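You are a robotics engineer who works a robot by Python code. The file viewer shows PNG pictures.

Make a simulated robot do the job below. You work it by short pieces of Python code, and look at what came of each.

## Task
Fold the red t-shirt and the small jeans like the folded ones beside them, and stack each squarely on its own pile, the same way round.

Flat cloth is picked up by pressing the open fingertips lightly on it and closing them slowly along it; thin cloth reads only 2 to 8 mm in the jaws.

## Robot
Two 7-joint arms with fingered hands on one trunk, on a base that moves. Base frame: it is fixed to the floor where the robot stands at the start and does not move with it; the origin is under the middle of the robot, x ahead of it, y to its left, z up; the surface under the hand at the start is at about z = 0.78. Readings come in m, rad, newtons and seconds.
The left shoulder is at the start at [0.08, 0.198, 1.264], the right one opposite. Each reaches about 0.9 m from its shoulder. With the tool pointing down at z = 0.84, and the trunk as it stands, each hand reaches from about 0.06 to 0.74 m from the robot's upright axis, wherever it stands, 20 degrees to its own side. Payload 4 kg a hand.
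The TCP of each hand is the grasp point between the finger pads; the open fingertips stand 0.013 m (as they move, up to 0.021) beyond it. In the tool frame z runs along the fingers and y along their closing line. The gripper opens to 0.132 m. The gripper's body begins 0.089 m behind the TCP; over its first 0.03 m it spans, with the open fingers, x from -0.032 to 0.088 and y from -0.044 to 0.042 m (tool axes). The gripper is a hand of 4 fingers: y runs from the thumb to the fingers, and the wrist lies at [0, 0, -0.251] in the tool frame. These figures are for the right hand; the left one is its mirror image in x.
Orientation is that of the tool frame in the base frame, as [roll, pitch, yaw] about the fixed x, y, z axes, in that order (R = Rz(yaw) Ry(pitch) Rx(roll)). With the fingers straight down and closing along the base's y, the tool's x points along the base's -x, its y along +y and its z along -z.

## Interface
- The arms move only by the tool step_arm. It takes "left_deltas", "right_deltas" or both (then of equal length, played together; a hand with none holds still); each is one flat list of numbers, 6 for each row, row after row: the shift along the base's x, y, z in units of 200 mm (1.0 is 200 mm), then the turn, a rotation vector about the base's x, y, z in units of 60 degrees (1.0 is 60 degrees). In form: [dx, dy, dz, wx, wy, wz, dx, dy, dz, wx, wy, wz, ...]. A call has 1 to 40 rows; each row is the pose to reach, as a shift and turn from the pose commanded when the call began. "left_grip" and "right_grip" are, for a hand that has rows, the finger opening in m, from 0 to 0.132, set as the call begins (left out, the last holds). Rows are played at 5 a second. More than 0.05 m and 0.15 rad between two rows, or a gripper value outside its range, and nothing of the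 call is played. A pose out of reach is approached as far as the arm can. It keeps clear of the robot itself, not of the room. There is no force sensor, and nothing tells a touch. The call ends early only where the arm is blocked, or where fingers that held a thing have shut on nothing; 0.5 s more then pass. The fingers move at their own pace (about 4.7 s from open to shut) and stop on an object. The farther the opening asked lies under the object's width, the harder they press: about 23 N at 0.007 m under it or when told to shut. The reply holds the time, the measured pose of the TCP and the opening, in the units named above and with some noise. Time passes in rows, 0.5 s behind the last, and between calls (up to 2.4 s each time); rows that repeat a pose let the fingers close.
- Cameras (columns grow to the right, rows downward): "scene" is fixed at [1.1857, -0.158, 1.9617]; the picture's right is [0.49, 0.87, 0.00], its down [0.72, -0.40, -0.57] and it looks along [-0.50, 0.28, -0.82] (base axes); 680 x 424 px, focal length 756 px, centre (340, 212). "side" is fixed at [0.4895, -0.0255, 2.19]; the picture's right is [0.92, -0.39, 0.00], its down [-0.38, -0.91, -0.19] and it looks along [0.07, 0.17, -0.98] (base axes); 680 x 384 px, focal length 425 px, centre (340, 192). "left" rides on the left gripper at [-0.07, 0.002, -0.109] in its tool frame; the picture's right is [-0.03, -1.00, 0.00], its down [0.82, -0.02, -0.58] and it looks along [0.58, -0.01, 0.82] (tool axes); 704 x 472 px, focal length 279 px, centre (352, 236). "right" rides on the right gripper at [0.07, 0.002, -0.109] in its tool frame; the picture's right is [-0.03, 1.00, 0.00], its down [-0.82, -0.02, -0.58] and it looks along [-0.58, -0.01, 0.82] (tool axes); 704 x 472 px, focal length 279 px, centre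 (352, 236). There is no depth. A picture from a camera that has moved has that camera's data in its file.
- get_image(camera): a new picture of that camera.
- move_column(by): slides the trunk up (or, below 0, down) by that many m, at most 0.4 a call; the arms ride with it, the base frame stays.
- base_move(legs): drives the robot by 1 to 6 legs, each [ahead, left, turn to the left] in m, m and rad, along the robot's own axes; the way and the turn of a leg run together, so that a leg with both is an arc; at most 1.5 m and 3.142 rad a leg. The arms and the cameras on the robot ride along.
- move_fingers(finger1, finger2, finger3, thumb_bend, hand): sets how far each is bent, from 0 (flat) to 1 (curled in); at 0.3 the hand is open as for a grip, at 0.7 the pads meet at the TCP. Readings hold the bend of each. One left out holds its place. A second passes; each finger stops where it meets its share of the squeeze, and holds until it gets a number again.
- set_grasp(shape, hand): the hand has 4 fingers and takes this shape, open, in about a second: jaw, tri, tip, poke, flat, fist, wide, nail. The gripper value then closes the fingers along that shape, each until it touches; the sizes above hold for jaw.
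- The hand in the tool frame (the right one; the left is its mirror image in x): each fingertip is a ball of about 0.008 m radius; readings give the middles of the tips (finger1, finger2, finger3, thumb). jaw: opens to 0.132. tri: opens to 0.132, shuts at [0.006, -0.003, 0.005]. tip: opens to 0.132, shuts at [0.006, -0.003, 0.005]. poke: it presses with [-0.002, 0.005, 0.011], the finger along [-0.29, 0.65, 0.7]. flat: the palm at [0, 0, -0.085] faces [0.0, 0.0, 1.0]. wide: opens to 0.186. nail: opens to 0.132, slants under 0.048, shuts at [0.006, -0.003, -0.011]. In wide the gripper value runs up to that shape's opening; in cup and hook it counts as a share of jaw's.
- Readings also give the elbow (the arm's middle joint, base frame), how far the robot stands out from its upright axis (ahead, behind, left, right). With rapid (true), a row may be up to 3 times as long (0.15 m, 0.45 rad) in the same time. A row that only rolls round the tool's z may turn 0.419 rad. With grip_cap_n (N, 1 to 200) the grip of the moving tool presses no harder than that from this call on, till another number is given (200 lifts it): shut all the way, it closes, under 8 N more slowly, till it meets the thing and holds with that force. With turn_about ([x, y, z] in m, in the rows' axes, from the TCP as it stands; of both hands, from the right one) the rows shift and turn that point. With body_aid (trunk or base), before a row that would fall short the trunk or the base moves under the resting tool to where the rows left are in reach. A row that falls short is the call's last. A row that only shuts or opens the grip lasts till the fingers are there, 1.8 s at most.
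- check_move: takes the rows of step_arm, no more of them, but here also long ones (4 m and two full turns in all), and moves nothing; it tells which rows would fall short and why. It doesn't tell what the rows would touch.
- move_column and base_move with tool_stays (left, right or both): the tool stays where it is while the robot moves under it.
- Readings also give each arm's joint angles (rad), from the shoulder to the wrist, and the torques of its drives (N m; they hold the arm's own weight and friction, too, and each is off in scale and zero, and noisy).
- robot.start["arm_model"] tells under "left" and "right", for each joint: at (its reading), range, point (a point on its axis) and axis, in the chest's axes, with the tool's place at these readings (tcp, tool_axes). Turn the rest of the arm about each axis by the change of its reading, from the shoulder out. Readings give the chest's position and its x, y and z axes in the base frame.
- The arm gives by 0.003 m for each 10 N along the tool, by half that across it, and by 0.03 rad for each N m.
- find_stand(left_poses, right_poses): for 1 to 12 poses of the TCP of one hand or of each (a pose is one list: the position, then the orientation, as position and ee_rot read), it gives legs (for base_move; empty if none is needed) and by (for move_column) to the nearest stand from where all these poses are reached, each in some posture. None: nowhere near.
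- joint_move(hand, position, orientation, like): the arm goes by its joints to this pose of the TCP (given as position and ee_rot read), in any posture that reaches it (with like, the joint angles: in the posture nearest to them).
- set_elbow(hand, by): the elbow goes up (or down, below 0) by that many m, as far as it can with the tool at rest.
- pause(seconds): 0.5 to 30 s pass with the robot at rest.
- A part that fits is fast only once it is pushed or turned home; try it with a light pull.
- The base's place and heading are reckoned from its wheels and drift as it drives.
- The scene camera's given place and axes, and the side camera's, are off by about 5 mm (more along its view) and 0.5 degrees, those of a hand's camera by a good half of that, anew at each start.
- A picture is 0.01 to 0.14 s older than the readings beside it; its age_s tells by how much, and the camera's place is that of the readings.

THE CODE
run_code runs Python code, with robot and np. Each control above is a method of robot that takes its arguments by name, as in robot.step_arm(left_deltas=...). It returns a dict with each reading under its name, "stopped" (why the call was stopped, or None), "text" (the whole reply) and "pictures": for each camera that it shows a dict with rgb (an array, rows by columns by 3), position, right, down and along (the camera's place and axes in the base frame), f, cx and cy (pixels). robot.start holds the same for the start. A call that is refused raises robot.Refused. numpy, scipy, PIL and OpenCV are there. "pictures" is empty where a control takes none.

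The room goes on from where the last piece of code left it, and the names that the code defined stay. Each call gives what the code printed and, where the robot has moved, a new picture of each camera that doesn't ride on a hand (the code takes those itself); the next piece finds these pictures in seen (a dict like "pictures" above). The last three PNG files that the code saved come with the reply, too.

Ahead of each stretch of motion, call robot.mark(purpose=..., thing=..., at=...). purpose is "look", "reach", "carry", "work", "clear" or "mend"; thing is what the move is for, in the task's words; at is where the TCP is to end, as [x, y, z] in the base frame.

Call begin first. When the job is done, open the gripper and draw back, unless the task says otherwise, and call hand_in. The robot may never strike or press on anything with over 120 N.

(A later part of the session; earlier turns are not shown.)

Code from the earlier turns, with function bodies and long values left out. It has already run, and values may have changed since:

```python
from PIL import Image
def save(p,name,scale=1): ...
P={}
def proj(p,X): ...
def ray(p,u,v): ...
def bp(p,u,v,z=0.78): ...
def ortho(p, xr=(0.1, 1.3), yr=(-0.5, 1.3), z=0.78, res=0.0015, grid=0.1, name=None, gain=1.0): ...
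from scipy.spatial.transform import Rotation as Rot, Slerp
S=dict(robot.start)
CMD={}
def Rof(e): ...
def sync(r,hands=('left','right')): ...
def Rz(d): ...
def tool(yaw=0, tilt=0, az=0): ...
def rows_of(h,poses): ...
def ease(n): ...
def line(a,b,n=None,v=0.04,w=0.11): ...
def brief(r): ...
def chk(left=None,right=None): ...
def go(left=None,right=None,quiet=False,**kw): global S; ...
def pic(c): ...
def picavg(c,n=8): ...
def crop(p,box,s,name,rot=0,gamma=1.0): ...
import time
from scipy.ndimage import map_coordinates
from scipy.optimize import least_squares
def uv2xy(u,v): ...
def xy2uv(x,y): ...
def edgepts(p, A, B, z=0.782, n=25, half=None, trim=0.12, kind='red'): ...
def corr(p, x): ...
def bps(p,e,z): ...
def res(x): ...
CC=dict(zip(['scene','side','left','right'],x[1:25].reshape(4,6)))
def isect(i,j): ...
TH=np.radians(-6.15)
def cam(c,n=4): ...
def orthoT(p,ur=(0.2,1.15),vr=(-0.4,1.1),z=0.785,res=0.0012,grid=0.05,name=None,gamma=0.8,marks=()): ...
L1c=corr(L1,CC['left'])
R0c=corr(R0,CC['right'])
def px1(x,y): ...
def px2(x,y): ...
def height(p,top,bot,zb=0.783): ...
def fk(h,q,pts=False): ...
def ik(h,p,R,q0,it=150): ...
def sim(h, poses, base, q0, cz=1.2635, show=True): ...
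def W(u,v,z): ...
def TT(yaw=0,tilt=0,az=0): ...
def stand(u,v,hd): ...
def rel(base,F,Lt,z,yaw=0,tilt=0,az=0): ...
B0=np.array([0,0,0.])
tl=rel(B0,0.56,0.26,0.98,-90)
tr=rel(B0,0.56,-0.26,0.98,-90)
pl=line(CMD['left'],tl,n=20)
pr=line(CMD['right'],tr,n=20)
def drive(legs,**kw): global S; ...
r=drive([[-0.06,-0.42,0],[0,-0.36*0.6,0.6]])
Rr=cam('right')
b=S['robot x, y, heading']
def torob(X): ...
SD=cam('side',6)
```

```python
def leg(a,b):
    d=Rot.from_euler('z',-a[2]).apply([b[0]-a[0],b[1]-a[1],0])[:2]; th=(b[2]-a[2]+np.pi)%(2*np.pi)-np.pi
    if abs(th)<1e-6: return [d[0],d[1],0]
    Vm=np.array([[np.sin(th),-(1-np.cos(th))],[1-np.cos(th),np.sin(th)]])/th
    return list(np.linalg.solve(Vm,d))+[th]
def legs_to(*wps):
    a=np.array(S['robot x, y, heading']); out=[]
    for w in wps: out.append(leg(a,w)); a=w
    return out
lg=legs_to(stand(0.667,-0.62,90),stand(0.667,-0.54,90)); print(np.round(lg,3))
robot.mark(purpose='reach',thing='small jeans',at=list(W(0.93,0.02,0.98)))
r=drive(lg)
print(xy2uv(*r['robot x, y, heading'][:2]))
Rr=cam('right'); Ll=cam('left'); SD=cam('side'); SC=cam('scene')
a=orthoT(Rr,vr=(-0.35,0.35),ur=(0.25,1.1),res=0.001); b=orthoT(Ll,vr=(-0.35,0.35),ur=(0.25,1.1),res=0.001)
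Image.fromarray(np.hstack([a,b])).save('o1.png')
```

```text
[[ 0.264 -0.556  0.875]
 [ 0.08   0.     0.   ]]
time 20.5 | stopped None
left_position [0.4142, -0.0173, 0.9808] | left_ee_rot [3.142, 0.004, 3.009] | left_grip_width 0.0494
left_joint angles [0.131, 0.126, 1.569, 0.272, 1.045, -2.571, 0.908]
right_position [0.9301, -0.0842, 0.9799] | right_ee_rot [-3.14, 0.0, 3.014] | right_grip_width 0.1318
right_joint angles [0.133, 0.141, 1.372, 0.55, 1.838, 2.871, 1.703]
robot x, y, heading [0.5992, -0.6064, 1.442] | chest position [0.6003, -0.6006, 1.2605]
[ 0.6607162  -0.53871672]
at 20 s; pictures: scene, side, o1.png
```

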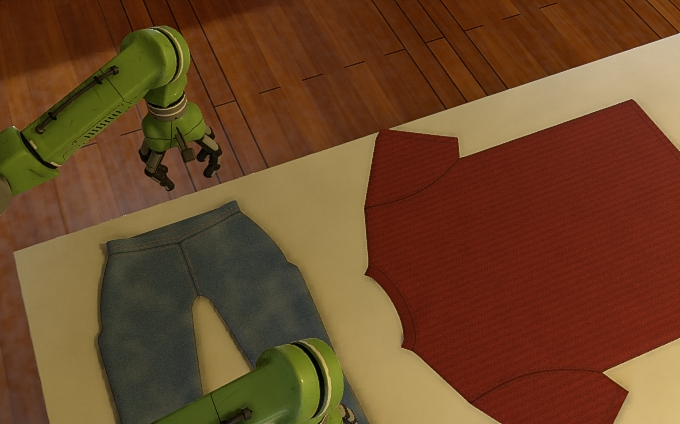

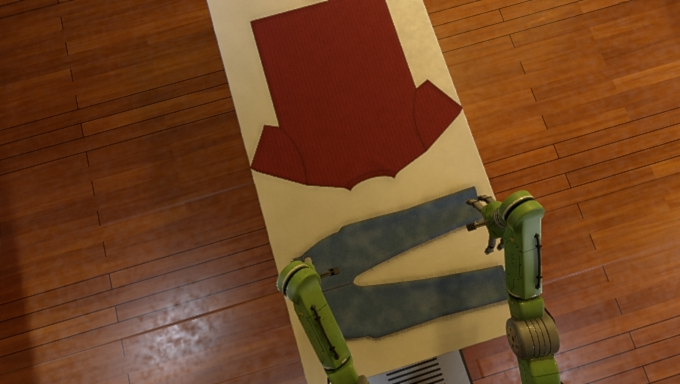

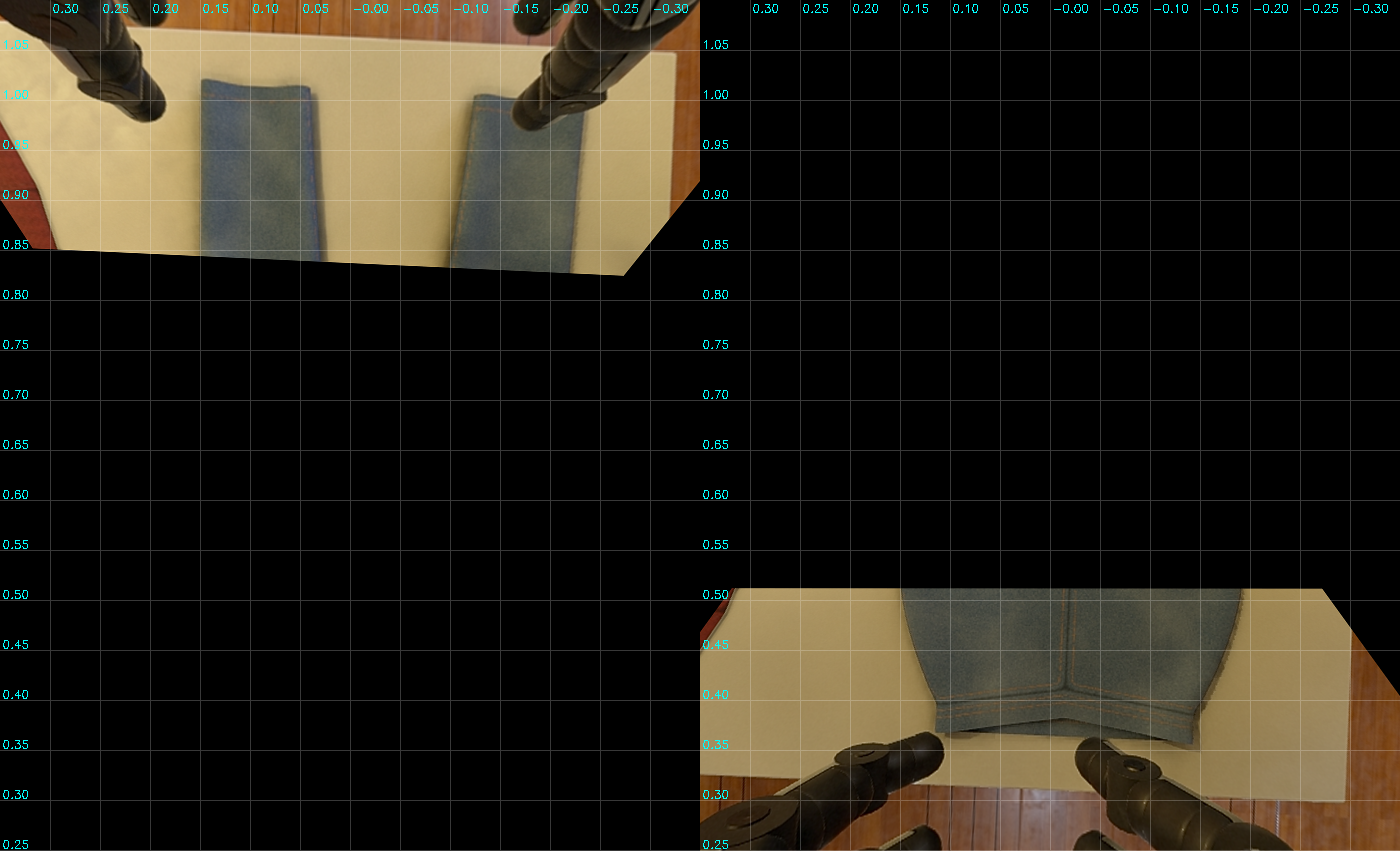

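```python
REG=np.array([0.,0.,0.])   # reckoned = Rz(th)*true + (dx,dy)
def t2o(X,reg=None):
    g=REG if reg is None else reg; return Rot.from_euler('z',g[2]).apply(np.asarray(X,float))+[g[0],g[1],0]
def o2t(X,reg=None):
    g=REG if reg is None else reg; return Rot.from_euler('z',-g[2]).apply(np.asarray(X,float)-[g[0],g[1],0])
def truecam(p,reg=None):
    g=REG if reg is None else reg; q=dict(p); Rr_=Rot.from_euler('z',-g[2])
    q['position']=o2t(p['position'],g)
    for k in('right','down','along'): q[k]=Rr_.apply(p[k])
    return q
def hcam(c,n=4): return truecam(cam(c,n))
def PO(u,v,z,yaw=0,tilt=0,az=0): return (t2o(W(u,v,z)),Rot.from_euler('z',REG[2])*TT(yaw,tilt,az))
def where(h):
    X=o2t(S[h+'_position']); return np.r_[xy2uv(X[0],X[1]),X[2]].round(4)
def tedge(p,A,B,n=40,hm=0.03,z=0.78):
    # table edge A-B (u,v), table on the left of A->B ; returns pixel points
    img=np.asarray(p['rgb']).astype(float); H,Wd,_=img.shape; out=[]
    A=np.array(A,float);B=np.array(B,float); d=(B-A)/np.linalg.norm(B-A); nn=np.array([-d[1],d[0]])
    ss=np.linspace(-hm,hm,121)
    for s in np.linspace(0.03,0.97,n):
        c=A+(B-A)*s; UV=c[None]+ss[:,None]*nn; X=np.c_[uv2xy(UV[:,0],UV[:,1]).T,np.full(len(ss),z)]
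        q,dd=proj(p,X)
        if dd.min()<0.05 or q[:,0].min()<1 or q[:,1].min()<1 or q[:,0].max()>Wd-1 or q[:,1].max()>H-1: continue
        col=np.stack([map_coordinates(img[...,k],[q[:,1]-.5,q[:,0]-.5],order=1) for k in range(3)],1)
        rr=col[:,1]/(col[:,0]+1); g=col[:,1]
        if not(rr[-8:].mean()>0.78 and g[-8:].mean()>75 and rr[:8].mean()<0.72 and col[:8,0].mean()>55 and col[:,0].min()>45): continue
        dg=np.gradient(np.convolve(rr,np.ones(5)/5,'same')); dg[:5]=0; dg[-5:]=0
        i=dg.argmax(); g2=np.clip(np.gradient(g),0,None); lo,hi=max(0,i-6),i+7; w=g2[lo:hi]**2
        if w.sum()<=0: continue
        out.append((q[lo:hi]*w[:,None]).sum(0)/w.sum())
    return np.array(out).reshape(-1,2)
EDG={'near':((0.288,1.62),(0.288,-0.303),0),'right':((0.288,-0.303),(1.046,-0.303),1),'far':((1.046,-0.303),(1.046,1.62),0),'left':((1.046,1.62),(0.288,1.62),1)}
def uvof(p,e,z=0.78):
    X=bps(p,e,z); return xy2uv(X[:,0],X[:,1]).T
for nm,p in (('side',SD),('scene',SC),('L1',L1c),('L0',corr(P['left'],CC['left'])),('R0',R0c)):
    for k,(A,B,ax) in EDG.items():
        e=tedge(p,A,B,n=100,hm=0.04 if k=='left' else 0.02)
        if len(e)>4:
            U=uvof(p,e); print(nm,k,len(e),np.median(U[:,ax]).round(4),np.polyfit(U[:,1-ax],U[:,ax],1).round(4),U[:,1-ax].min().round(2),U[:,1-ax].max().round(2))
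```

```text
side near 67 0.2845 [0.     0.2844] -0.25 1.09
side right 22 -0.3056 [-0.0006 -0.3051] 0.78 0.93
side far 39 1.0493 [1.0000e-04 1.0494e+00] 0.1 0.87
scene near 73 0.2882 [-0.0015  0.2891] -0.25 1.18
scene right 45 -0.301 [ 0.0006 -0.3013] 0.31 0.63
L1 near 23 0.291 [-0.0121  0.3053] 1.01 1.54
L1 far 16 1.0467 [0.0096 1.0373] 0.85 1.56
L1 left 41 1.6035 [-0.0032  1.6061] 0.67 1.02
L0 near 28 0.2878 [0.0048 0.2848] 0.08 0.89
R0 right 24 -0.3016 [-0.0048 -0.2977] 0.76 0.92
R0 far 35 1.0448 [0.0097 1.0424] -0.06 0.89
at 20 s; pictures: none, as the robot has not moved
```

```python
EDG={'near':((0.2868,1.605),(0.2868,-0.303),0),'right':((0.2868,-0.303),(1.047,-0.303),1),'far':((1.047,-0.303),(1.047,1.605),0),'left':((1.047,1.605),(0.2868,1.605),1)}
def register(ps,hms=(0.045,0.02,0.012),extra=None,prior=(0.05,0.05,0.08)):
    global REG
    reg=REG.copy(); b=np.array(S['robot x, y, heading'])
    for hm in hms:
        obs=[]
        for p in ps:
            for k,(A,B,ax) in EDG.items():
                e=tedge(truecam(p,reg),A,B,n=120 if ax==0 else 60,hm=hm)
                if len(e)>3: obs.append((k,bps(p,e,0.78),ax,A[ax],p['position']))
        def f(g):
            r=[]
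            for k,X,ax,val,o in obs:
                T=o2t(X,g); w=0.0015*np.maximum(1,np.linalg.norm(X-o,axis=1)/0.35)**2
                r+=list((xy2uv(T[:,0],T[:,1])[ax]-val)/w)
            r+=list(np.r_[(o2t([b[0],b[1],0],g)-o2t([b[0],b[1],0],REG))[:2],g[2]-REG[2]]/np.array(prior))
            if extra: r+=list(extra(g))
            return np.array(r)
        s=least_squares(f,reg,loss='soft_l1'); reg=s.x
    for k,X,ax,val,o in obs:
        T=o2t(X,reg); d=xy2uv(T[:,0],T[:,1])[ax]-val; print(k,len(X),'res %.4f sd %.4f'%(np.median(d),d.std()))
    REG=reg; T=o2t([b[0],b[1],0]); print('REG',REG.round(4),'robot in table axes',xy2uv(T[0],T[1]).round(3),round(np.degrees(b[2]-REG[2]-TH),1))
register([Rr,Ll])
a=orthoT(truecam(Rr),vr=(-0.35,0.3),ur=(0.25,1.1),res=0.001,z=0.79); b_=orthoT(truecam(Ll),vr=(-0.35,0.3),ur=(0.25,1.1),res=0.001,z=0.79)
Image.fromarray(np.hstack([np.maximum(a,b_),orthoT(SD,vr=(-0.35,0.3),ur=(0.25,1.1),res=0.001,z=0.79)])).save('o1.png')
print(where('left'),where('right'))
```

```text
right 11 res 0.0005 sd 0.0001
far 28 res -0.0008 sd 0.0007
near 22 res 0.0009 sd 0.0003
right 12 res -0.0004 sd 0.0001
REG [ 0.0219  0.0141 -0.0443] robot in table axes [ 0.664 -0.526] 91.3
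[0.3926 0.0283 0.9808] [0.9127 0.0401 0.9799]
at 20 s; pictures: o1.png
```

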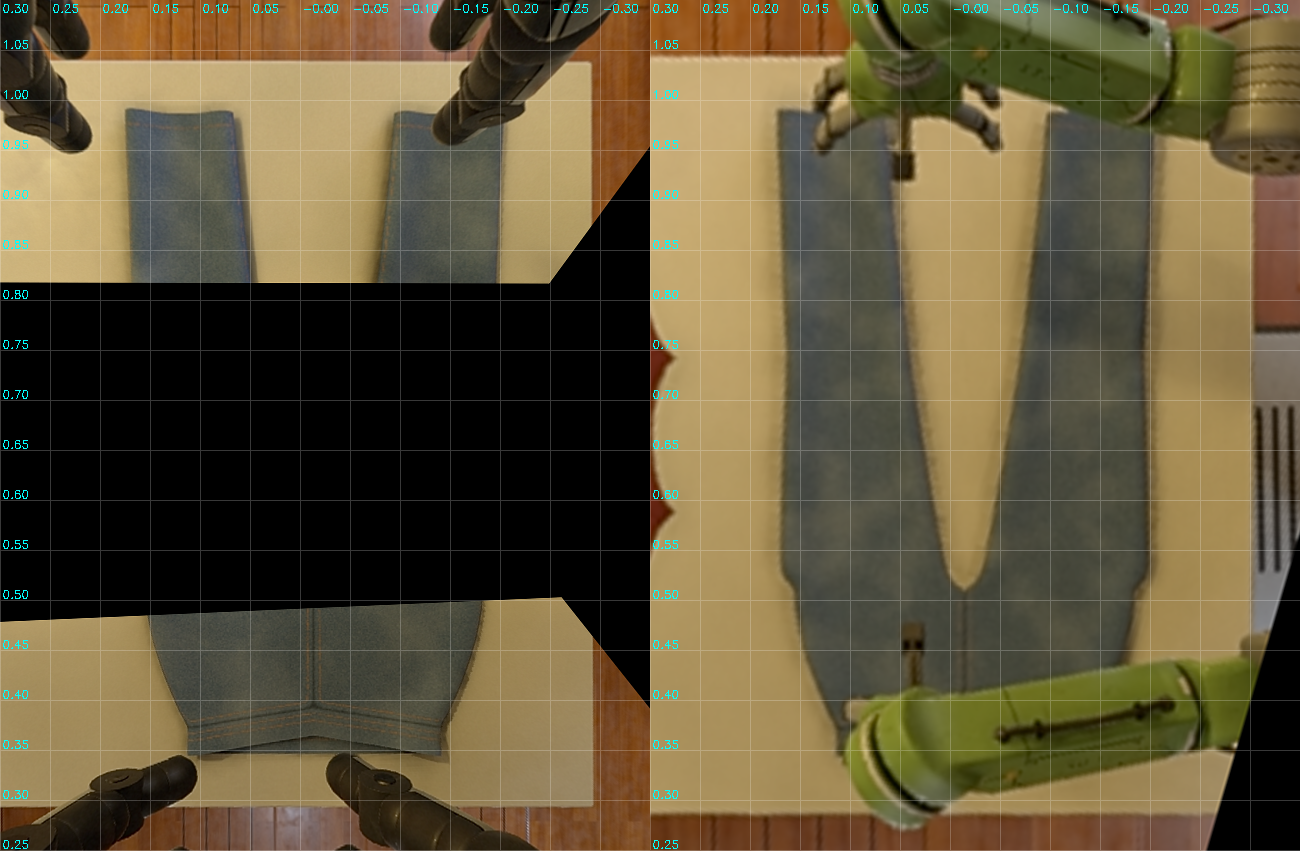

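```python
from scipy.interpolate import PchipInterpolator, CubicSpline
def spl(keys,n,ez=True,kind='pchip'):
    # keys: list of (s,u,v,z,yaw,tilt,az) in table axes; s from 0 to 1
    K=np.array(keys,float); f=PchipInterpolator(K[:,0],K[:,1:]) if kind=='pchip' else CubicSpline(K[:,0],K[:,1:],bc_type='natural')
    ss=ease(n) if ez else np.linspace(0,1,n+1)[1:]
    return [PO(*f(s)) for s in ss]
def maxstep(h,ps):
    a=[CMD[h]]+ps
    return max(np.linalg.norm(a[i+1][0]-a[i][0]) for i in range(len(ps))),max((a[i+1][1]*a[i][1].inv()).magnitude() for i in range(len(ps)))
gl=PO(0.41,0.117,0.80,0); gr=PO(0.935,0.156,0.80,0)
fl=spl([(0,0.41,0.10,0.80,0,0,90),(0.5,0.41,-0.014,0.885,0,15,90),(1,0.41,-0.13,0.82,0,38,90)],12)
fr=spl([(0,0.935,0.14,0.80,0,0,90),(0.5,0.935,-0.014,0.91,0,15,90),(1,0.935,-0.17,0.82,0,38,90)],12)
r=chk(line(CMD['left'],gl,n=8)+fl,line(CMD['right'],gr,n=8)+fr)
```

```text
left hand would fall short: row 19, 20 (row 19: the arm would meet the robot's body; short by 0.004 m and 0.017 rad; the last pose is in reach with the trunk moved by -0.1 m; with body_aid the robot looks for a place from which the rows are in reach)
right hand would fall short: row 19, 20 (row 19: the arm would meet the robot's body; short by 0.029 m and 0.052 rad; no clear posture reaches the last pose from here; it does with the base 0.1 m ahead and 0.0 to the left; it does with the tool turned by [-0.157, 0.175, 0.122] rad about the base axes; with body_aid the robot looks for a place from which the rows are in reach)
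left fingertips at the last pose, as now bent (base frame): [[0.43, -0.151, 0.837], [0.394, -0.146, 0.837], [0.386, -0.197, 0.796], [0.422, -0.203, 0.796]]
right fingertips at the last pose, as now bent (base frame): [[0.912, -0.233, 0.862], [0.947, -0.238, 0.862], [0.93, -0.354, 0.771], [0.894, -0.348, 0.771]]
at 20 s; pictures: scene, side
```

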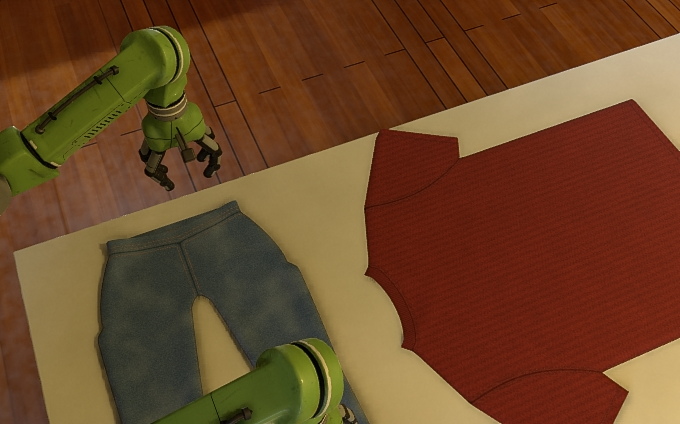

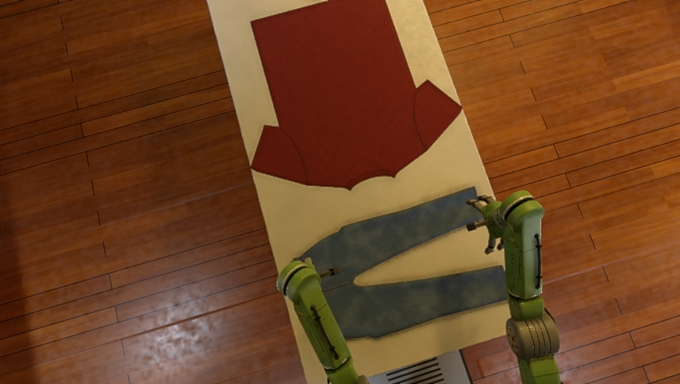

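```python
def okay(left=None,right=None):
    kw={}
    if left is not None and right is not None:
        n=max(len(left),len(right)); left=left+[left[-1]]*(n-len(left)); right=right+[right[-1]]*(n-len(right))
    if left is not None: kw['left_deltas']=rows_of('left',left)
    if right is not None: kw['right_deltas']=rows_of('right',right)
    t=robot.check_move(**kw)['text']
    return [l[:170] for l in t.split('\n') if 'short' in l] or 'ok'
def sh(ps,du,dv,dz): 
    d=t2o(W(du,dv,dz))-t2o(W(0,0,0)); return [(p+d,R) for p,R in ps]
for dv,dz in [(0,0),(0,0.08),(0.035,0.08),(0.035,0.12)]:
  for tl_ in (25,35):
    fl=spl([(0,0.41,0.10,0.80,0,0,90),(0.5,0.41,-0.014,0.885,0,12,90),(1,0.41,-0.13,0.82,0,tl_,90)],12)
    fr=spl([(0,0.935,0.14,0.80,0,0,90),(0.5,0.935,-0.014,0.91,0,12,90),(1,0.935,-0.17,0.82,0,tl_,90)],12)
    a=sh([gl]+fl,0,dv,dz); b_=sh([gr]+fr,0,dv,dz)
    print(dv,dz,tl_,okay(line(CMD['left'],a[0],n=8)+a[1:],line(CMD['right'],b_[0],n=8)+b_[1:]))
```

```text
0 0 25 ["right hand would fall short: row 20 (row 20: the arm would meet the robot's body; short by 0.014 m and 0.017 rad; the last pose is in reach with the trunk moved by -0.05 "]
0 0 35 ["left hand would fall short: row 20 (row 20: the arm would meet the robot's body; short by 0.016 m and 0.052 rad; the last pose is in reach with the trunk moved by -0.05 m", "right hand would fall short: row 19, 20 (row 19: the arm would meet the robot's body; short by 0.028 m and 0.052 rad; the last pose is in reach with the trunk moved by -0"]
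0 0.08 25 ok
0 0.08 35 ["right hand would fall short: row 20 (row 20: the arm would meet the robot's body; short by 0.018 m and 0.035 rad; the last pose is in reach with the trunk moved by -0.05 "]
0.035 0.08 25 ok
0.035 0.08 35 ok
0.035 0.12 25 ok
0.035 0.12 35 ok
at 20 s; pictures: scene, side
```

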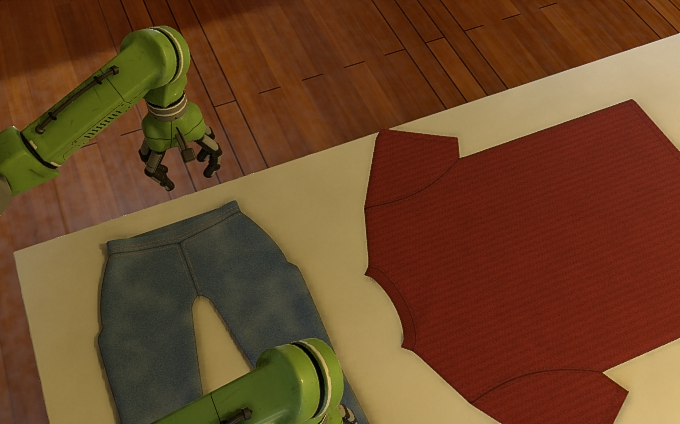

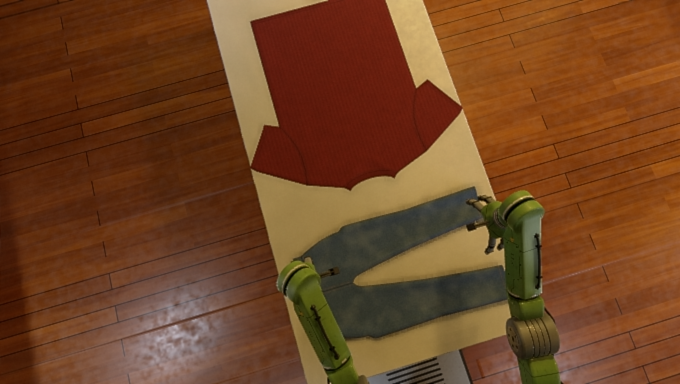

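```python
robot.mark(purpose='reach',thing='small jeans',at=list(PO(0.935,0.156,0.81)[0]))
r=robot.move_column(by=-0.10); S=r; sync(r); brief(r)
pl=spl([(0,*where('left'),1.3,0,0),(0.6,0.408,0.10,0.85,0,0,0),(1,0.41,0.117,0.815,0,0,0)],14)
pr=spl([(0,*where('right'),1.3,0,0),(0.6,0.93,0.135,0.85,0,0,0),(1,0.935,0.156,0.815,0,0,0)],14)
print(okay(pl,pr),maxstep('left',pl),maxstep('right',pr))
def info(r=None):
    r=r or S
    for h in('left','right'):
        print(h,where(h),'dev',(np.array(r[h+'_position'])-CMD[h][0]).round(4),'w',r[h+'_grip_width'],'tq',r[h+'_joint torques'],'elb',r[h+'_elbow'][2],'\n   tips',r[h+'_fingertips'])
r=go(pl,pr,left_grip=0.042,right_grip=0.042); info()
def both(name='h.png',n=2,g=0.7,box=(100,0,604,400)):
    global Ll,Rr
    Ll=hcam('left',n); Rr=hcam('right',n)
    ims=[(255*(np.asarray(p['rgb'])[box[1]:box[3],box[0]:box[2]]/255)**g).astype(np.uint8) for p in (Ll,Rr)]
    im=Image.fromarray(np.hstack(ims)); s=1500/im.width; im.resize((1500,int(im.height*s)),Image.LANCZOS).save(name)
both()
```

```text
time 22.2 | stopped None
left_position [0.4142, -0.0192, 0.8826] | left_ee_rot [3.14, 0.004, 3.009] | left_grip_width 0.0494
left_joint angles [0.131, 0.124, 1.548, 0.3, 1.054, -2.583, 0.918]
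right_position [0.9299, -0.0859, 0.8812] | right_ee_rot [-3.142, 0.0, 3.014] | right_grip_width 0.1318
right_joint angles [0.133, 0.145, 1.347, 0.574, 1.826, 2.883, 1.693]
robot x, y, heading [0.5991, -0.6067, 1.442] | chest position [0.5999, -0.6033, 1.1637]
ok (np.float64(0.012169524297213845), 0.004515816066683974) (np.float64(0.01538975710729374), 0.0038906714190607285)
time 25.5 | stopped None
left_position [0.4447, 0.0689, 0.8138] | left_ee_rot [-3.14, -0.002, 2.992] | left_grip_width 0.0413
left_joint angles [0.075, 0.571, 0.885, 0.326, 0.791, -2.225, 0.696]
right_position [0.9693, 0.0283, 0.8142] | right_ee_rot [-3.136, 0.002, 2.988] | right_grip_width 0.0416
right_joint angles [0.147, 0.873, 0.283, 0.688, 2.274, 2.337, 2.154]
robot x, y, heading [0.5991, -0.6067, 1.442] | chest position [0.6003, -0.6019, 1.1638]
left [0.4097 0.1181 0.8138] dev [-0.0001  0.0011 -0.0012] w 0.0413 tq [0.49, 16.07, 14.55, 6.83, -0.06, 0.04, -0.05] elb 1.039 
   tips [[-0.0176, 0.0285, 0.0047], [0.018, 0.0292, 0.0048], [0.0185, -0.0295, 0.0043], [-0.0179, -0.028, 0.0053]]
right [0.9344 0.1572 0.8142] dev [-0.0004  0.0013 -0.0008] w 0.0416 tq [-0.27, 23.1, 12.58, 6.88, 0.19, -0.1, 0.15] elb 1.021 
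   tips [[0.0181, 0.0288, 0.0045], [-0.0175, 0.0285, 0.0047], [-0.017, -0.0283, 0.0044], [0.0182, -0.0289, 0.0055]]
at 25 s; pictures: scene, side, h.png
```

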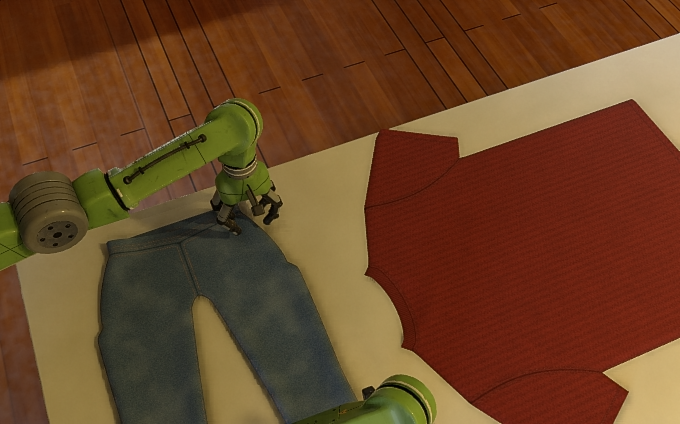

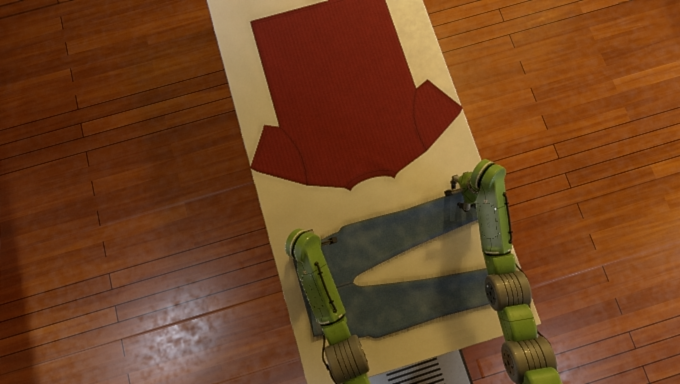

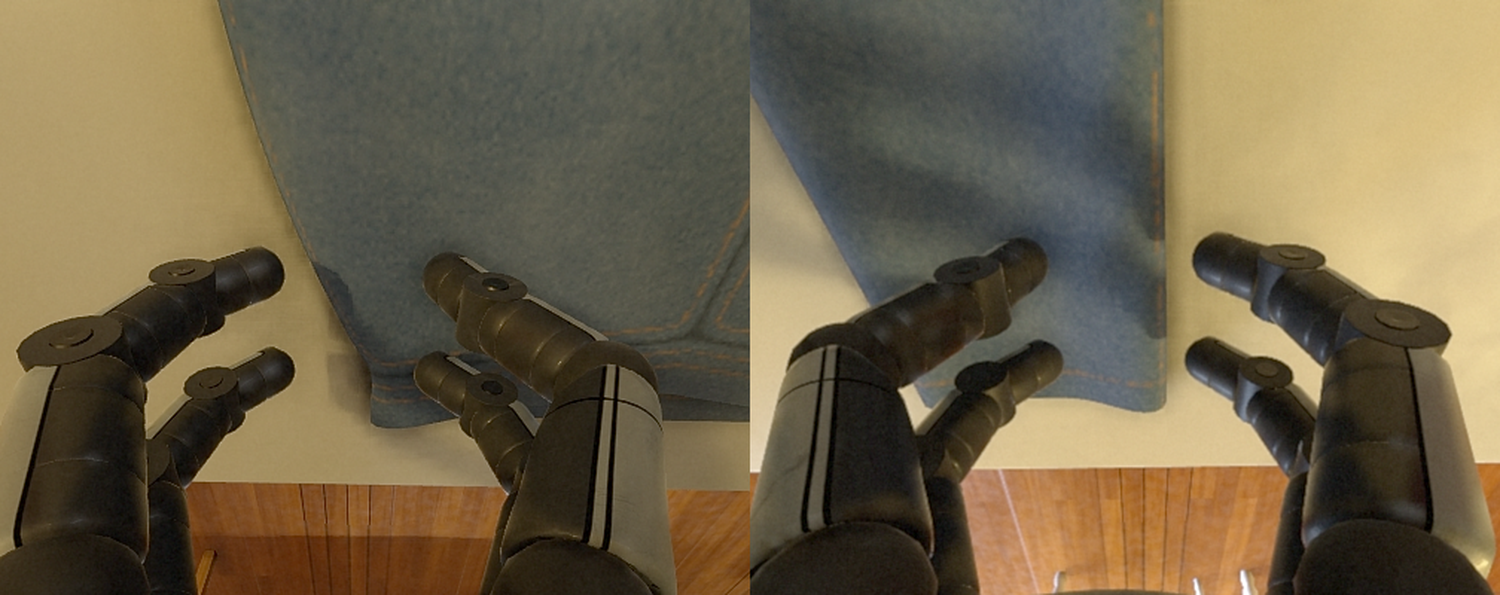

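```python
pl=line(CMD['left'],PO(0.41,0.115,0.795,0),n=4); pr=line(CMD['right'],PO(0.935,0.155,0.795,0),n=4)
r=go(pl,pr,quiet=True); info(); both()
```

```text
left [0.4096 0.1154 0.7957] dev [-0.0003  0.0004  0.0007] w 0.0416 tq [1.47, 14.63, 12.49, 4.74, -0.36, -0.16, -0.01] elb 1.029 
   tips [[-0.0176, 0.0285, 0.0047], [0.018, 0.0292, 0.0048], [0.0179, -0.0276, 0.005], [-0.0179, -0.028, 0.0053]]
right [0.9348 0.1552 0.7959] dev [-0.0002  0.0002  0.0009] w 0.0416 tq [-0.44, 22.2, 9.72, 4.7, 0.14, -0.2, 0.37] elb 1.013 
   tips [[0.0181, 0.0288, 0.0045], [-0.0175, 0.0285, 0.0047], [-0.0175, -0.028, 0.0046], [0.0182, -0.0289, 0.0055]]
at 27 s; pictures: scene, side, h.png
```

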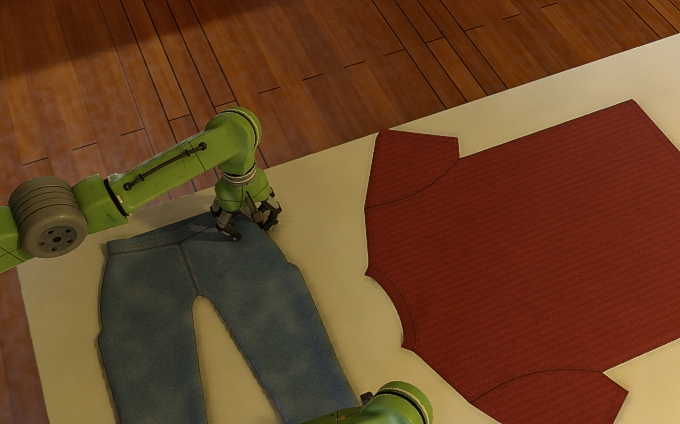

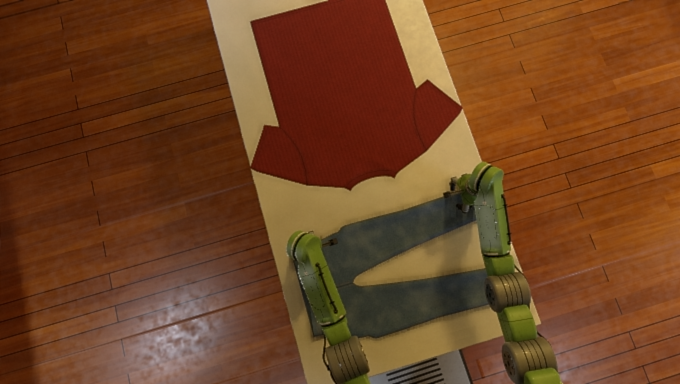

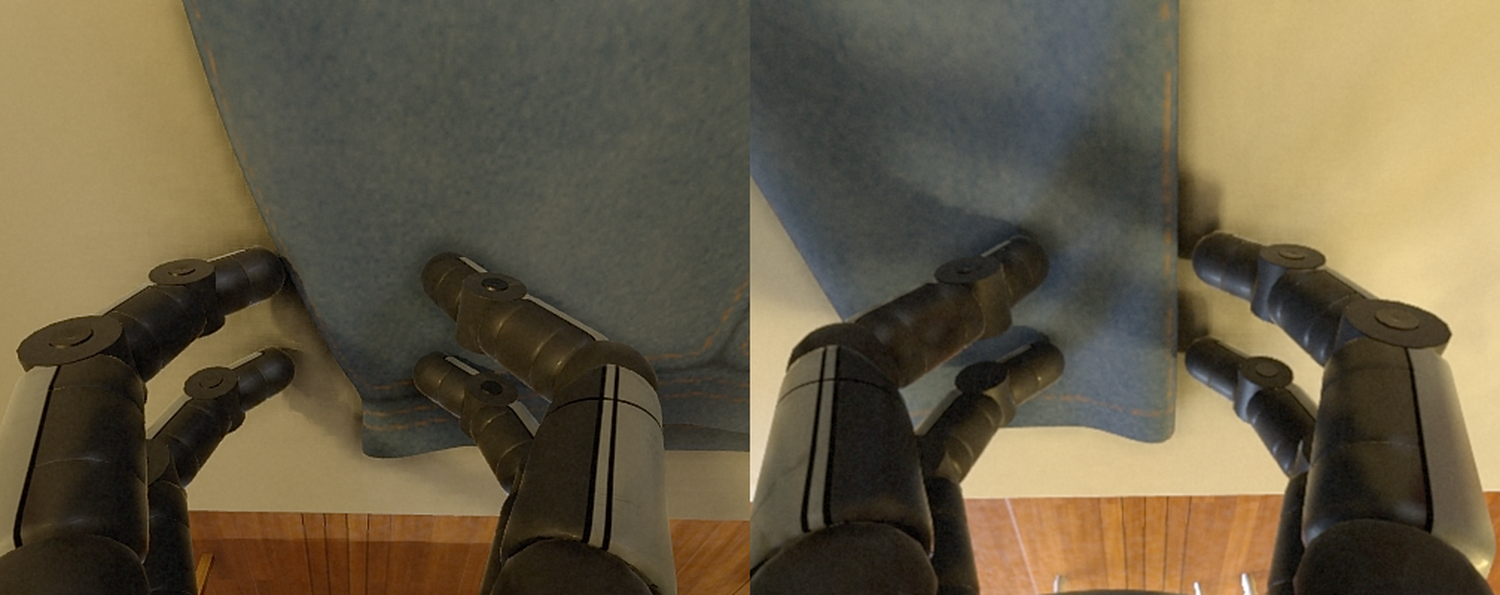

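```python
def lin(a,b,n):
    (p0,R0),(p1,R1)=a,b; rv=(R1*R0.inv()).as_rotvec()
    return [(p0+(p1-p0)*s,Rot.from_rotvec(rv*s)*R0) for s in np.linspace(0,1,n+1)[1:]]
robot.mark(purpose='work',thing='small jeans',at=list(PO(0.935,0.139,0.7945)[0]))
pl=lin(CMD['left'],PO(0.41,0.099,0.7945,0),7); pr=lin(CMD['right'],PO(0.935,0.139,0.7945,0),7)
t0=time.time(); r=go(pl+pl[-1:]*2,pr+pr[-1:]*2,quiet=True,left_grip=0.0,right_grip=0.0); print(time.time()-t0,r['time'],r['stopped']); info(); both()
```

```text
32.86312818527222 29.1 None
left [0.4101 0.1    0.7971] dev [0.0003 0.0009 0.0026] w 0.0 tq [0.83, 12.2, 11.35, 4.62, -0.48, -0.03, 0.03] elb 1.022 
   tips [[-0.0183, 0.0072, 0.006], [0.018, 0.0052, 0.0072], [0.0176, -0.0114, 0.0064], [-0.0186, -0.009, 0.0056]]
right [0.9348 0.1396 0.7972] dev [-0.0001  0.0006  0.0027] w 0.0 tq [0.84, 19.36, 9.69, 4.96, -0.14, -0.5, 0.24] elb 0.997 
   tips [[0.0182, 0.008, 0.0073], [-0.0171, 0.0069, 0.0072], [-0.0177, -0.0103, 0.0058], [0.0177, -0.0093, 0.0057]]
at 29 s; pictures: scene, side, h.png
```

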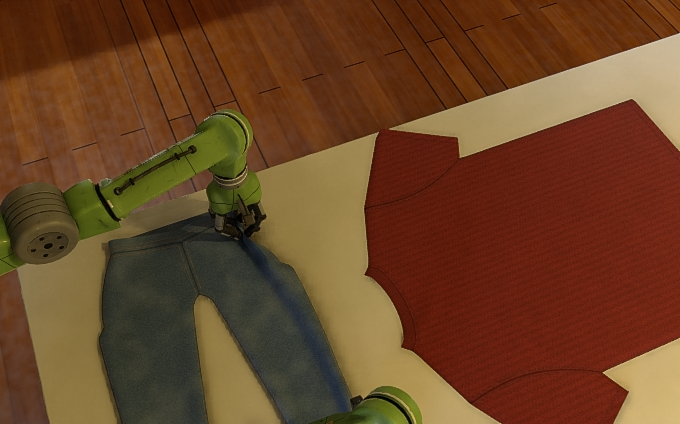

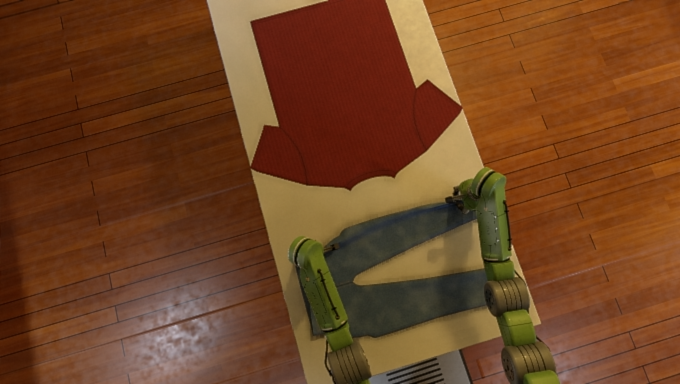

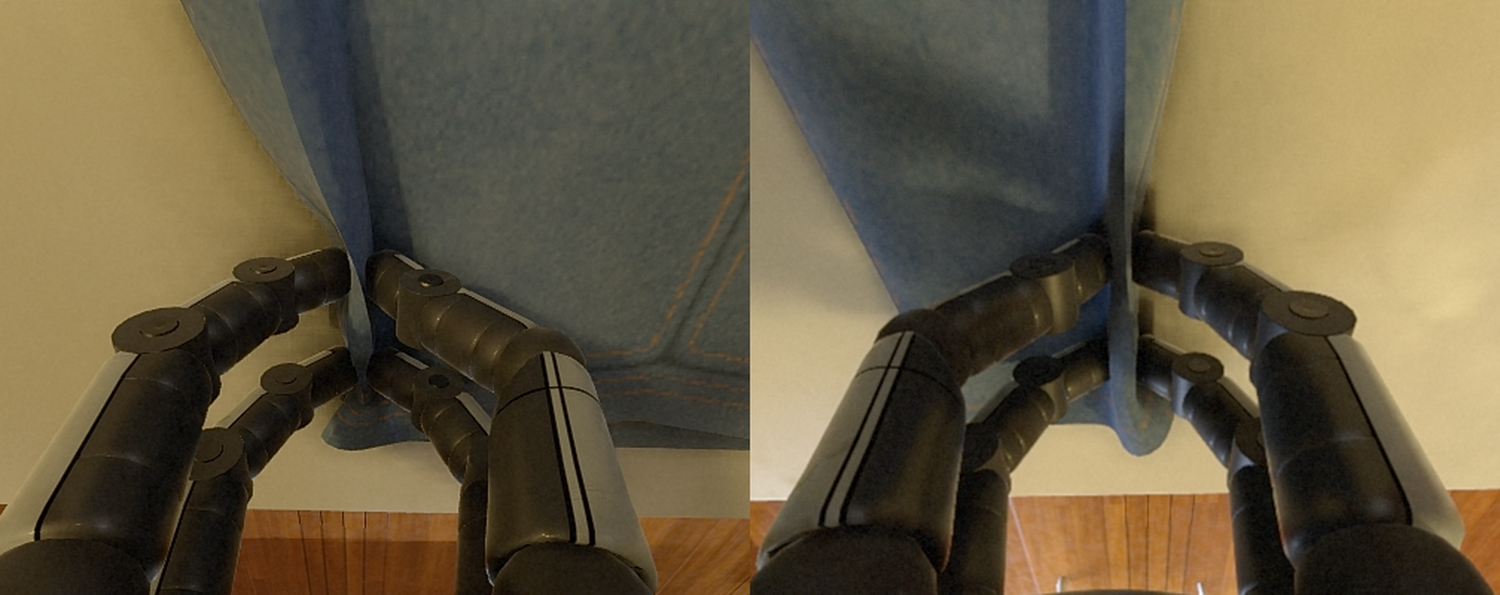

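```python
KL=[(0,0.41,0.099,0.7945,0,0,90),(0.2,0.41,0.072,0.842,0,3,90),(0.5,0.41,-0.014,0.884,0,14,90),(0.8,0.41,-0.095,0.848,0,27,90),(1,0.41,-0.128,0.815,0,32,90)]
KR=[(0,0.935,0.139,0.7945,0,0,90),(0.2,0.935,0.100,0.856,0,3,90),(0.5,0.935,-0.014,0.908,0,14,90),(0.8,0.935,-0.120,0.855,0,27,90),(1,0.935,-0.167,0.815,0,32,90)]
def part(keys,s0,s1,n):
    K=np.array(keys,float); f=CubicSpline(K[:,0],K[:,1:],bc_type='natural')
    return [PO(*f(s0+(s1-s0)*s)) for s in ease(n)]
print(okay(part(KL,0,1,24),part(KR,0,1,24)))
robot.mark(purpose='work',thing='small jeans',at=list(PO(0.935,-0.167,0.815)[0]))
r=go(part(KL,0,0.62,14),part(KR,0,0.62,14),quiet=True); print(r['stopped']); info(); both(box=(0,0,704,400))
def fixed(name='f.png',ur=(0.25,1.1),vr=(-0.35,0.3),z=0.79,res=0.001,marks=()):
    global SD,SC
    SD=cam('side',3); SC=cam('scene',3)
    Image.fromarray(np.hstack([orthoT(p,ur=ur,vr=vr,res=res,z=z,marks=marks) for p in (SD,SC)])).save(name)
fixed(); save(SC,'scene.png',2)
```

```text
ok
None
left [ 0.4099 -0.0497  0.8754] dev [ 0.      0.0007 -0.001 ] w 0.0 tq [1.14, 4.35, 14.12, 6.66, -0.22, 0.04, 0.04] elb 0.959 
   tips [[-0.0183, 0.0072, 0.006], [0.0178, 0.0048, 0.0063], [0.0176, -0.0099, 0.0055], [-0.0178, -0.0077, 0.0052]]
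right [ 0.9348 -0.0607  0.8942] dev [-0.0001  0.0005 -0.0009] w 0.0 tq [-0.42, 7.89, 11.46, 5.95, -0.17, -0.31, 0.25] elb 0.948 
   tips [[0.0182, 0.008, 0.0073], [-0.0171, 0.0069, 0.0072], [-0.0181, -0.0089, 0.0052], [0.0177, -0.008, 0.006]]
at 33 s; pictures: scene, side, h.png, f.png, scene.png
```

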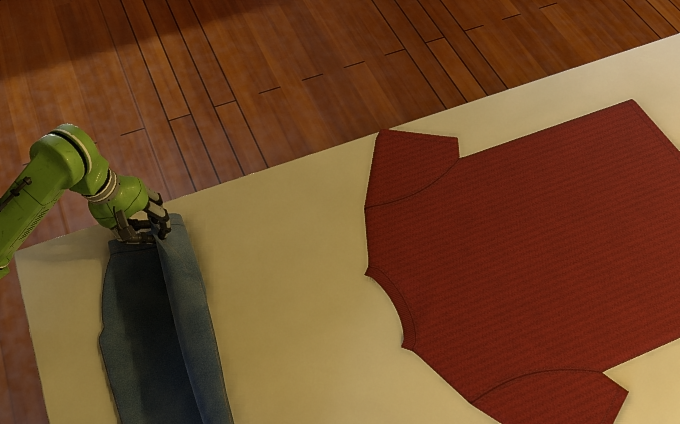

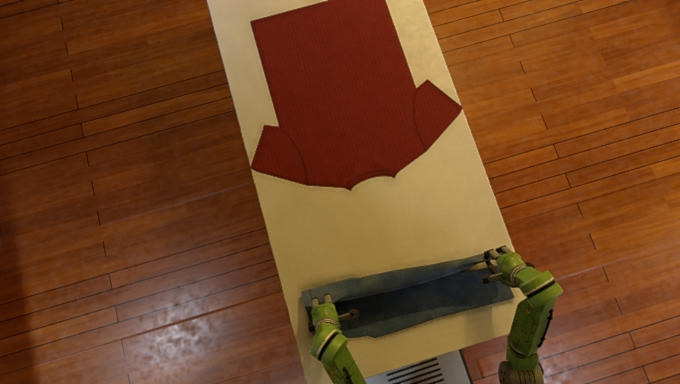

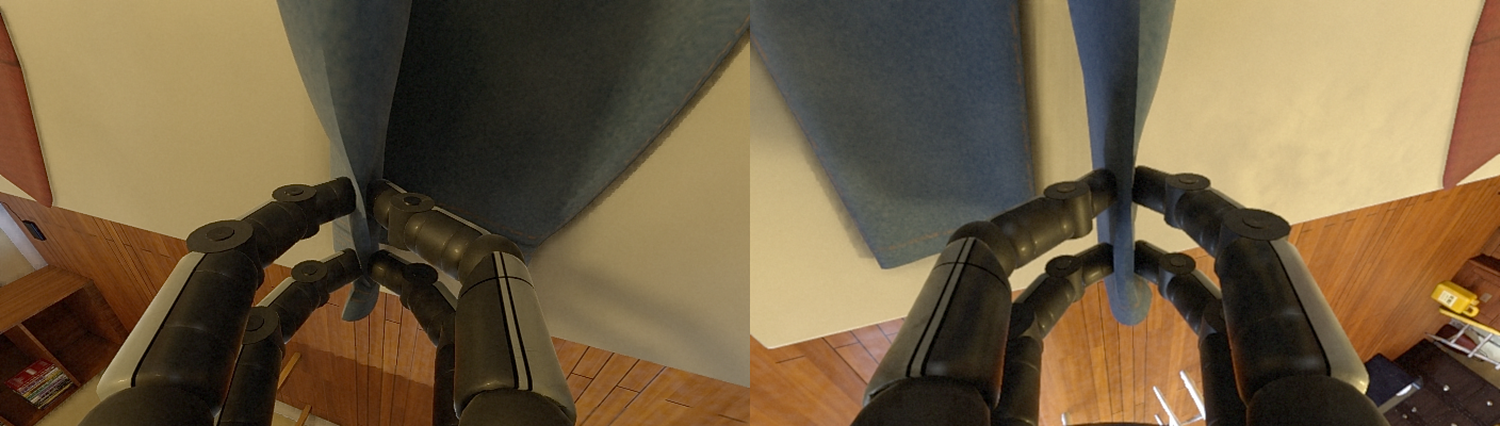

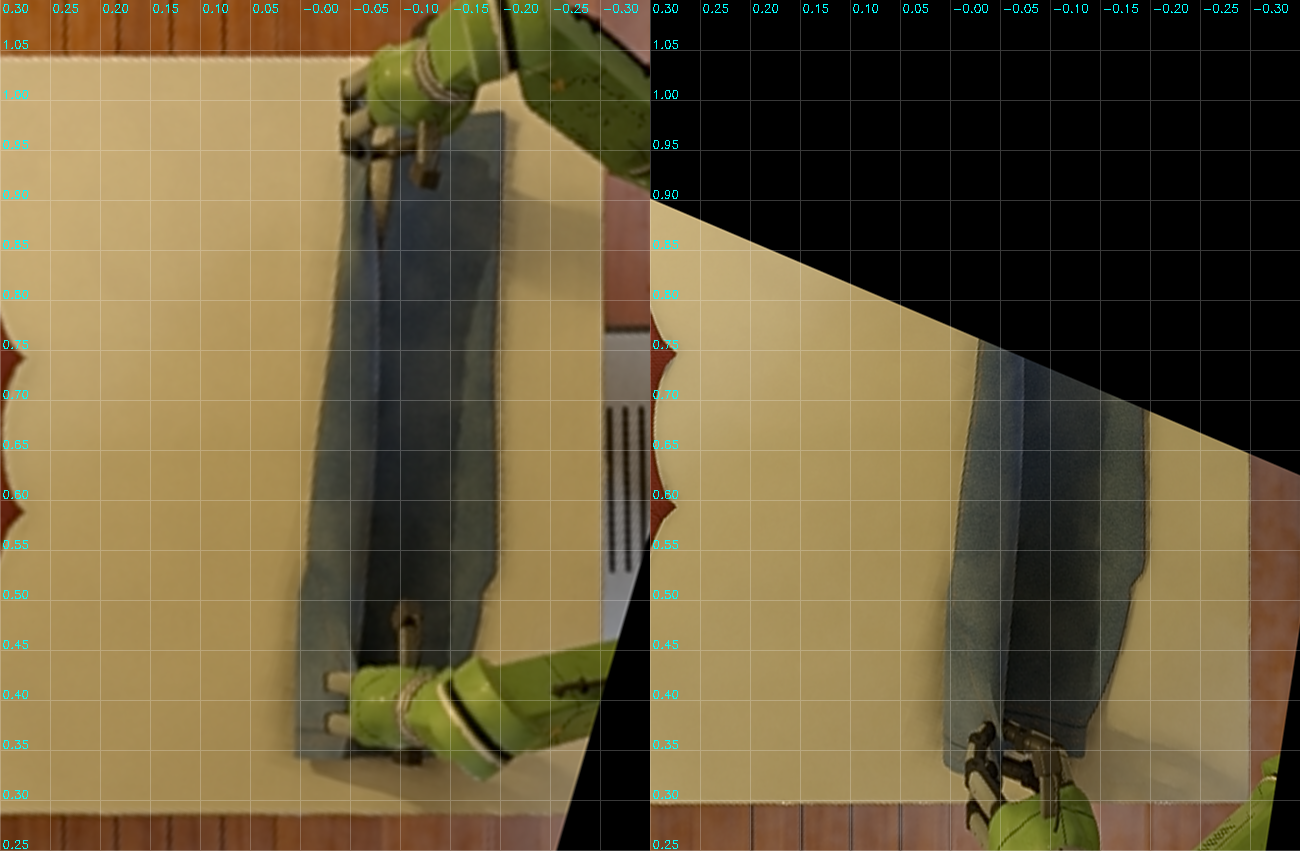

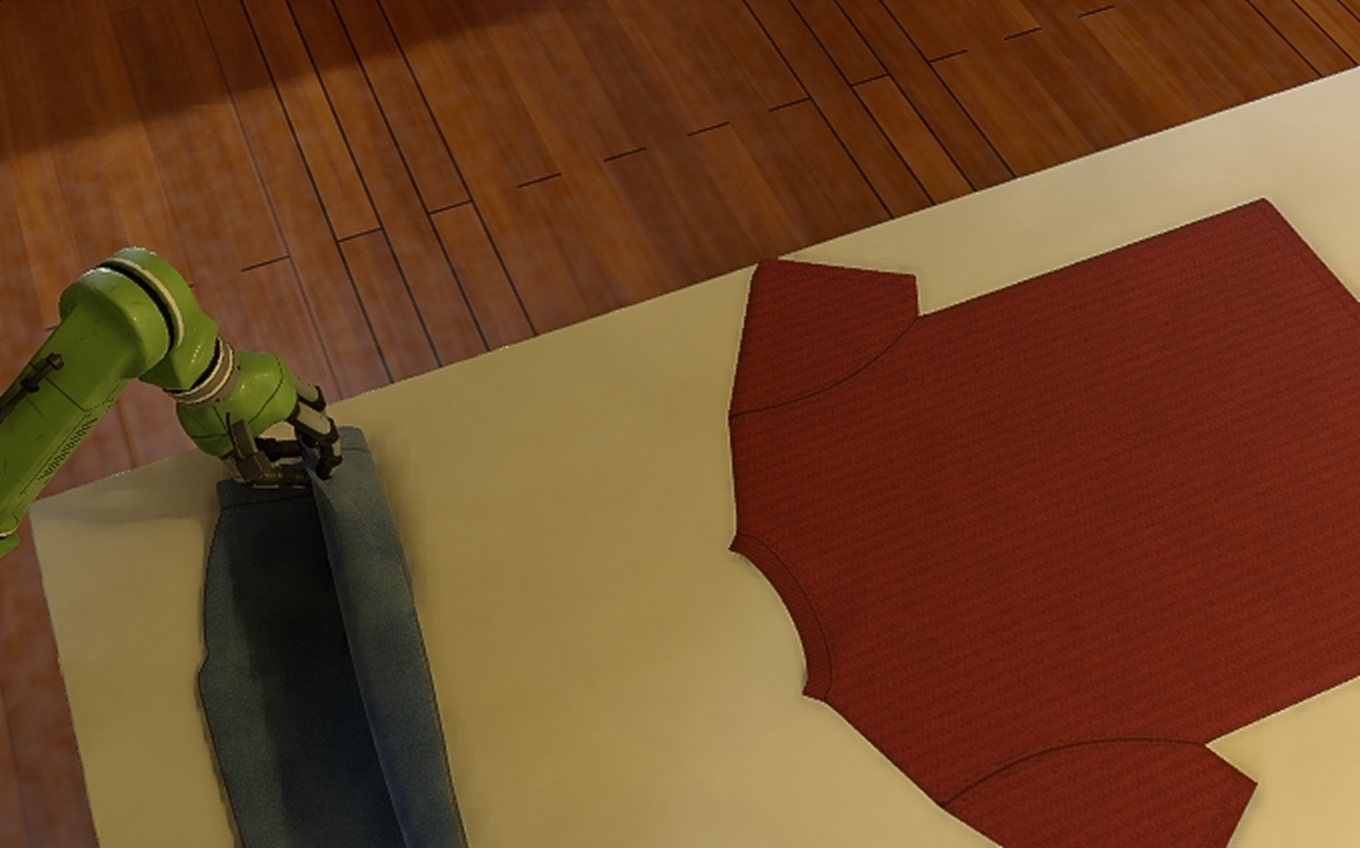

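```python
r=go(part(KL,0.62,1,10),part(KR,0.62,1,10),quiet=True); print(r['stopped']); info(); both(box=(0,0,704,400))
fixed(); crop(SC,(40,190,300,424),4,'scene.png',0,0.7)
```

```text
!! left err 0.09388570529303278 stopped in row 3 (left hand): the arm was blocked (arm near the robot's body); the commanded pose is now the measured one
time: 33.7
left_position: [0.4196, -0.1013, 0.8727]
left_ee_rot: [2.789, -0.002, 2.99]
left_grip_width: 0.0
left_shape: jaw
left_bend: [0.7, 0.71, 0.68, 0.7]
left_fingertips: [[-0.0183, 0.0072, 0.006], [0.0178, 0.0048, 0.0063], [0.0176, -0.0099, 0.0055], [-0.0178, -0.0077, 0.0052]]
left_joint angles: [0.152, -0.686, 1.567, 1.333, 0.951, -2.37, 0.742]
left_joint torques: [1.07, 3.89, 14.15, 6.38, -0.21, 0.04, 0.04]
left_elbow: [0.413, -0.456, 0.956]
right_position: [0.9367, -0.1925, 0.8908]
right_ee_rot: [2.789, -0.002, 2.991]
right_grip_width: 0.0
right_shape: jaw
right_bend: [0.69, 0.7, 0.69,
!! right err 0.12631272021654988 stopped in row 3 (left hand): the arm was blocked (arm near the robot's body); the commanded pose is now the measured one
time: 33.7
left_position: [0.4196, -0.1013, 0.8727]
left_ee_rot: [2.789, -0.002, 2.99]
left_grip_width: 0.0
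left_shape: jaw
left_bend: [0.7, 0.71, 0.68, 0.7]
left_fingertips: [[-0.0183, 0.0072, 0.006], [0.0178, 0.0048, 0.0063], [0.0176, -0.0099, 0.0055], [-0.0178, -0.0077, 0.0052]]
left_joint angles: [0.152, -0.686, 1.567, 1.333, 0.951, -2.37, 0.742]
left_joint torques: [1.07, 3.89, 14.15, 6.38, -0.21, 0.04, 0.04]
left_elbow: [0.413, -0.456, 0.956]
right_position: [0.9367, -0.1925, 0.8908]
right_ee_rot: [2.789, -0.002, 2.991]
right_grip_width: 0.0
right_shape: jaw
right_bend: [0.69, 0.7, 0.69,
stopped in row 3 (left hand): the arm was blocked (arm near the robot's body); the commanded pose is now the measured one
left [ 0.4106 -0.0539  0.8727] dev [0. 0. 0.] w 0.0 tq [1.07, 3.89, 14.15, 6.38, -0.21, 0.04, 0.04] elb 0.956 
   tips [[-0.0183, 0.0072, 0.006], [0.0178, 0.0048, 0.0063], [0.0176, -0.0099, 0.0055], [-0.0178, -0.0077, 0.0052]]
right [ 0.9355 -0.066   0.8908] dev [0. 0. 0.] w 0.0 tq [0.28, 6.68, 10.77, 6.0, -0.05, -0.28, 0.21] elb 0.942 
   tips [[0.0182, 0.008, 0.0073], [-0.0171, 0.0069, 0.0072], [-0.0181, -0.0089, 0.0052], [0.0177, -0.008, 0.006]]
at 35 s; pictures: scene, side, h.png, f.png, scene.png
```

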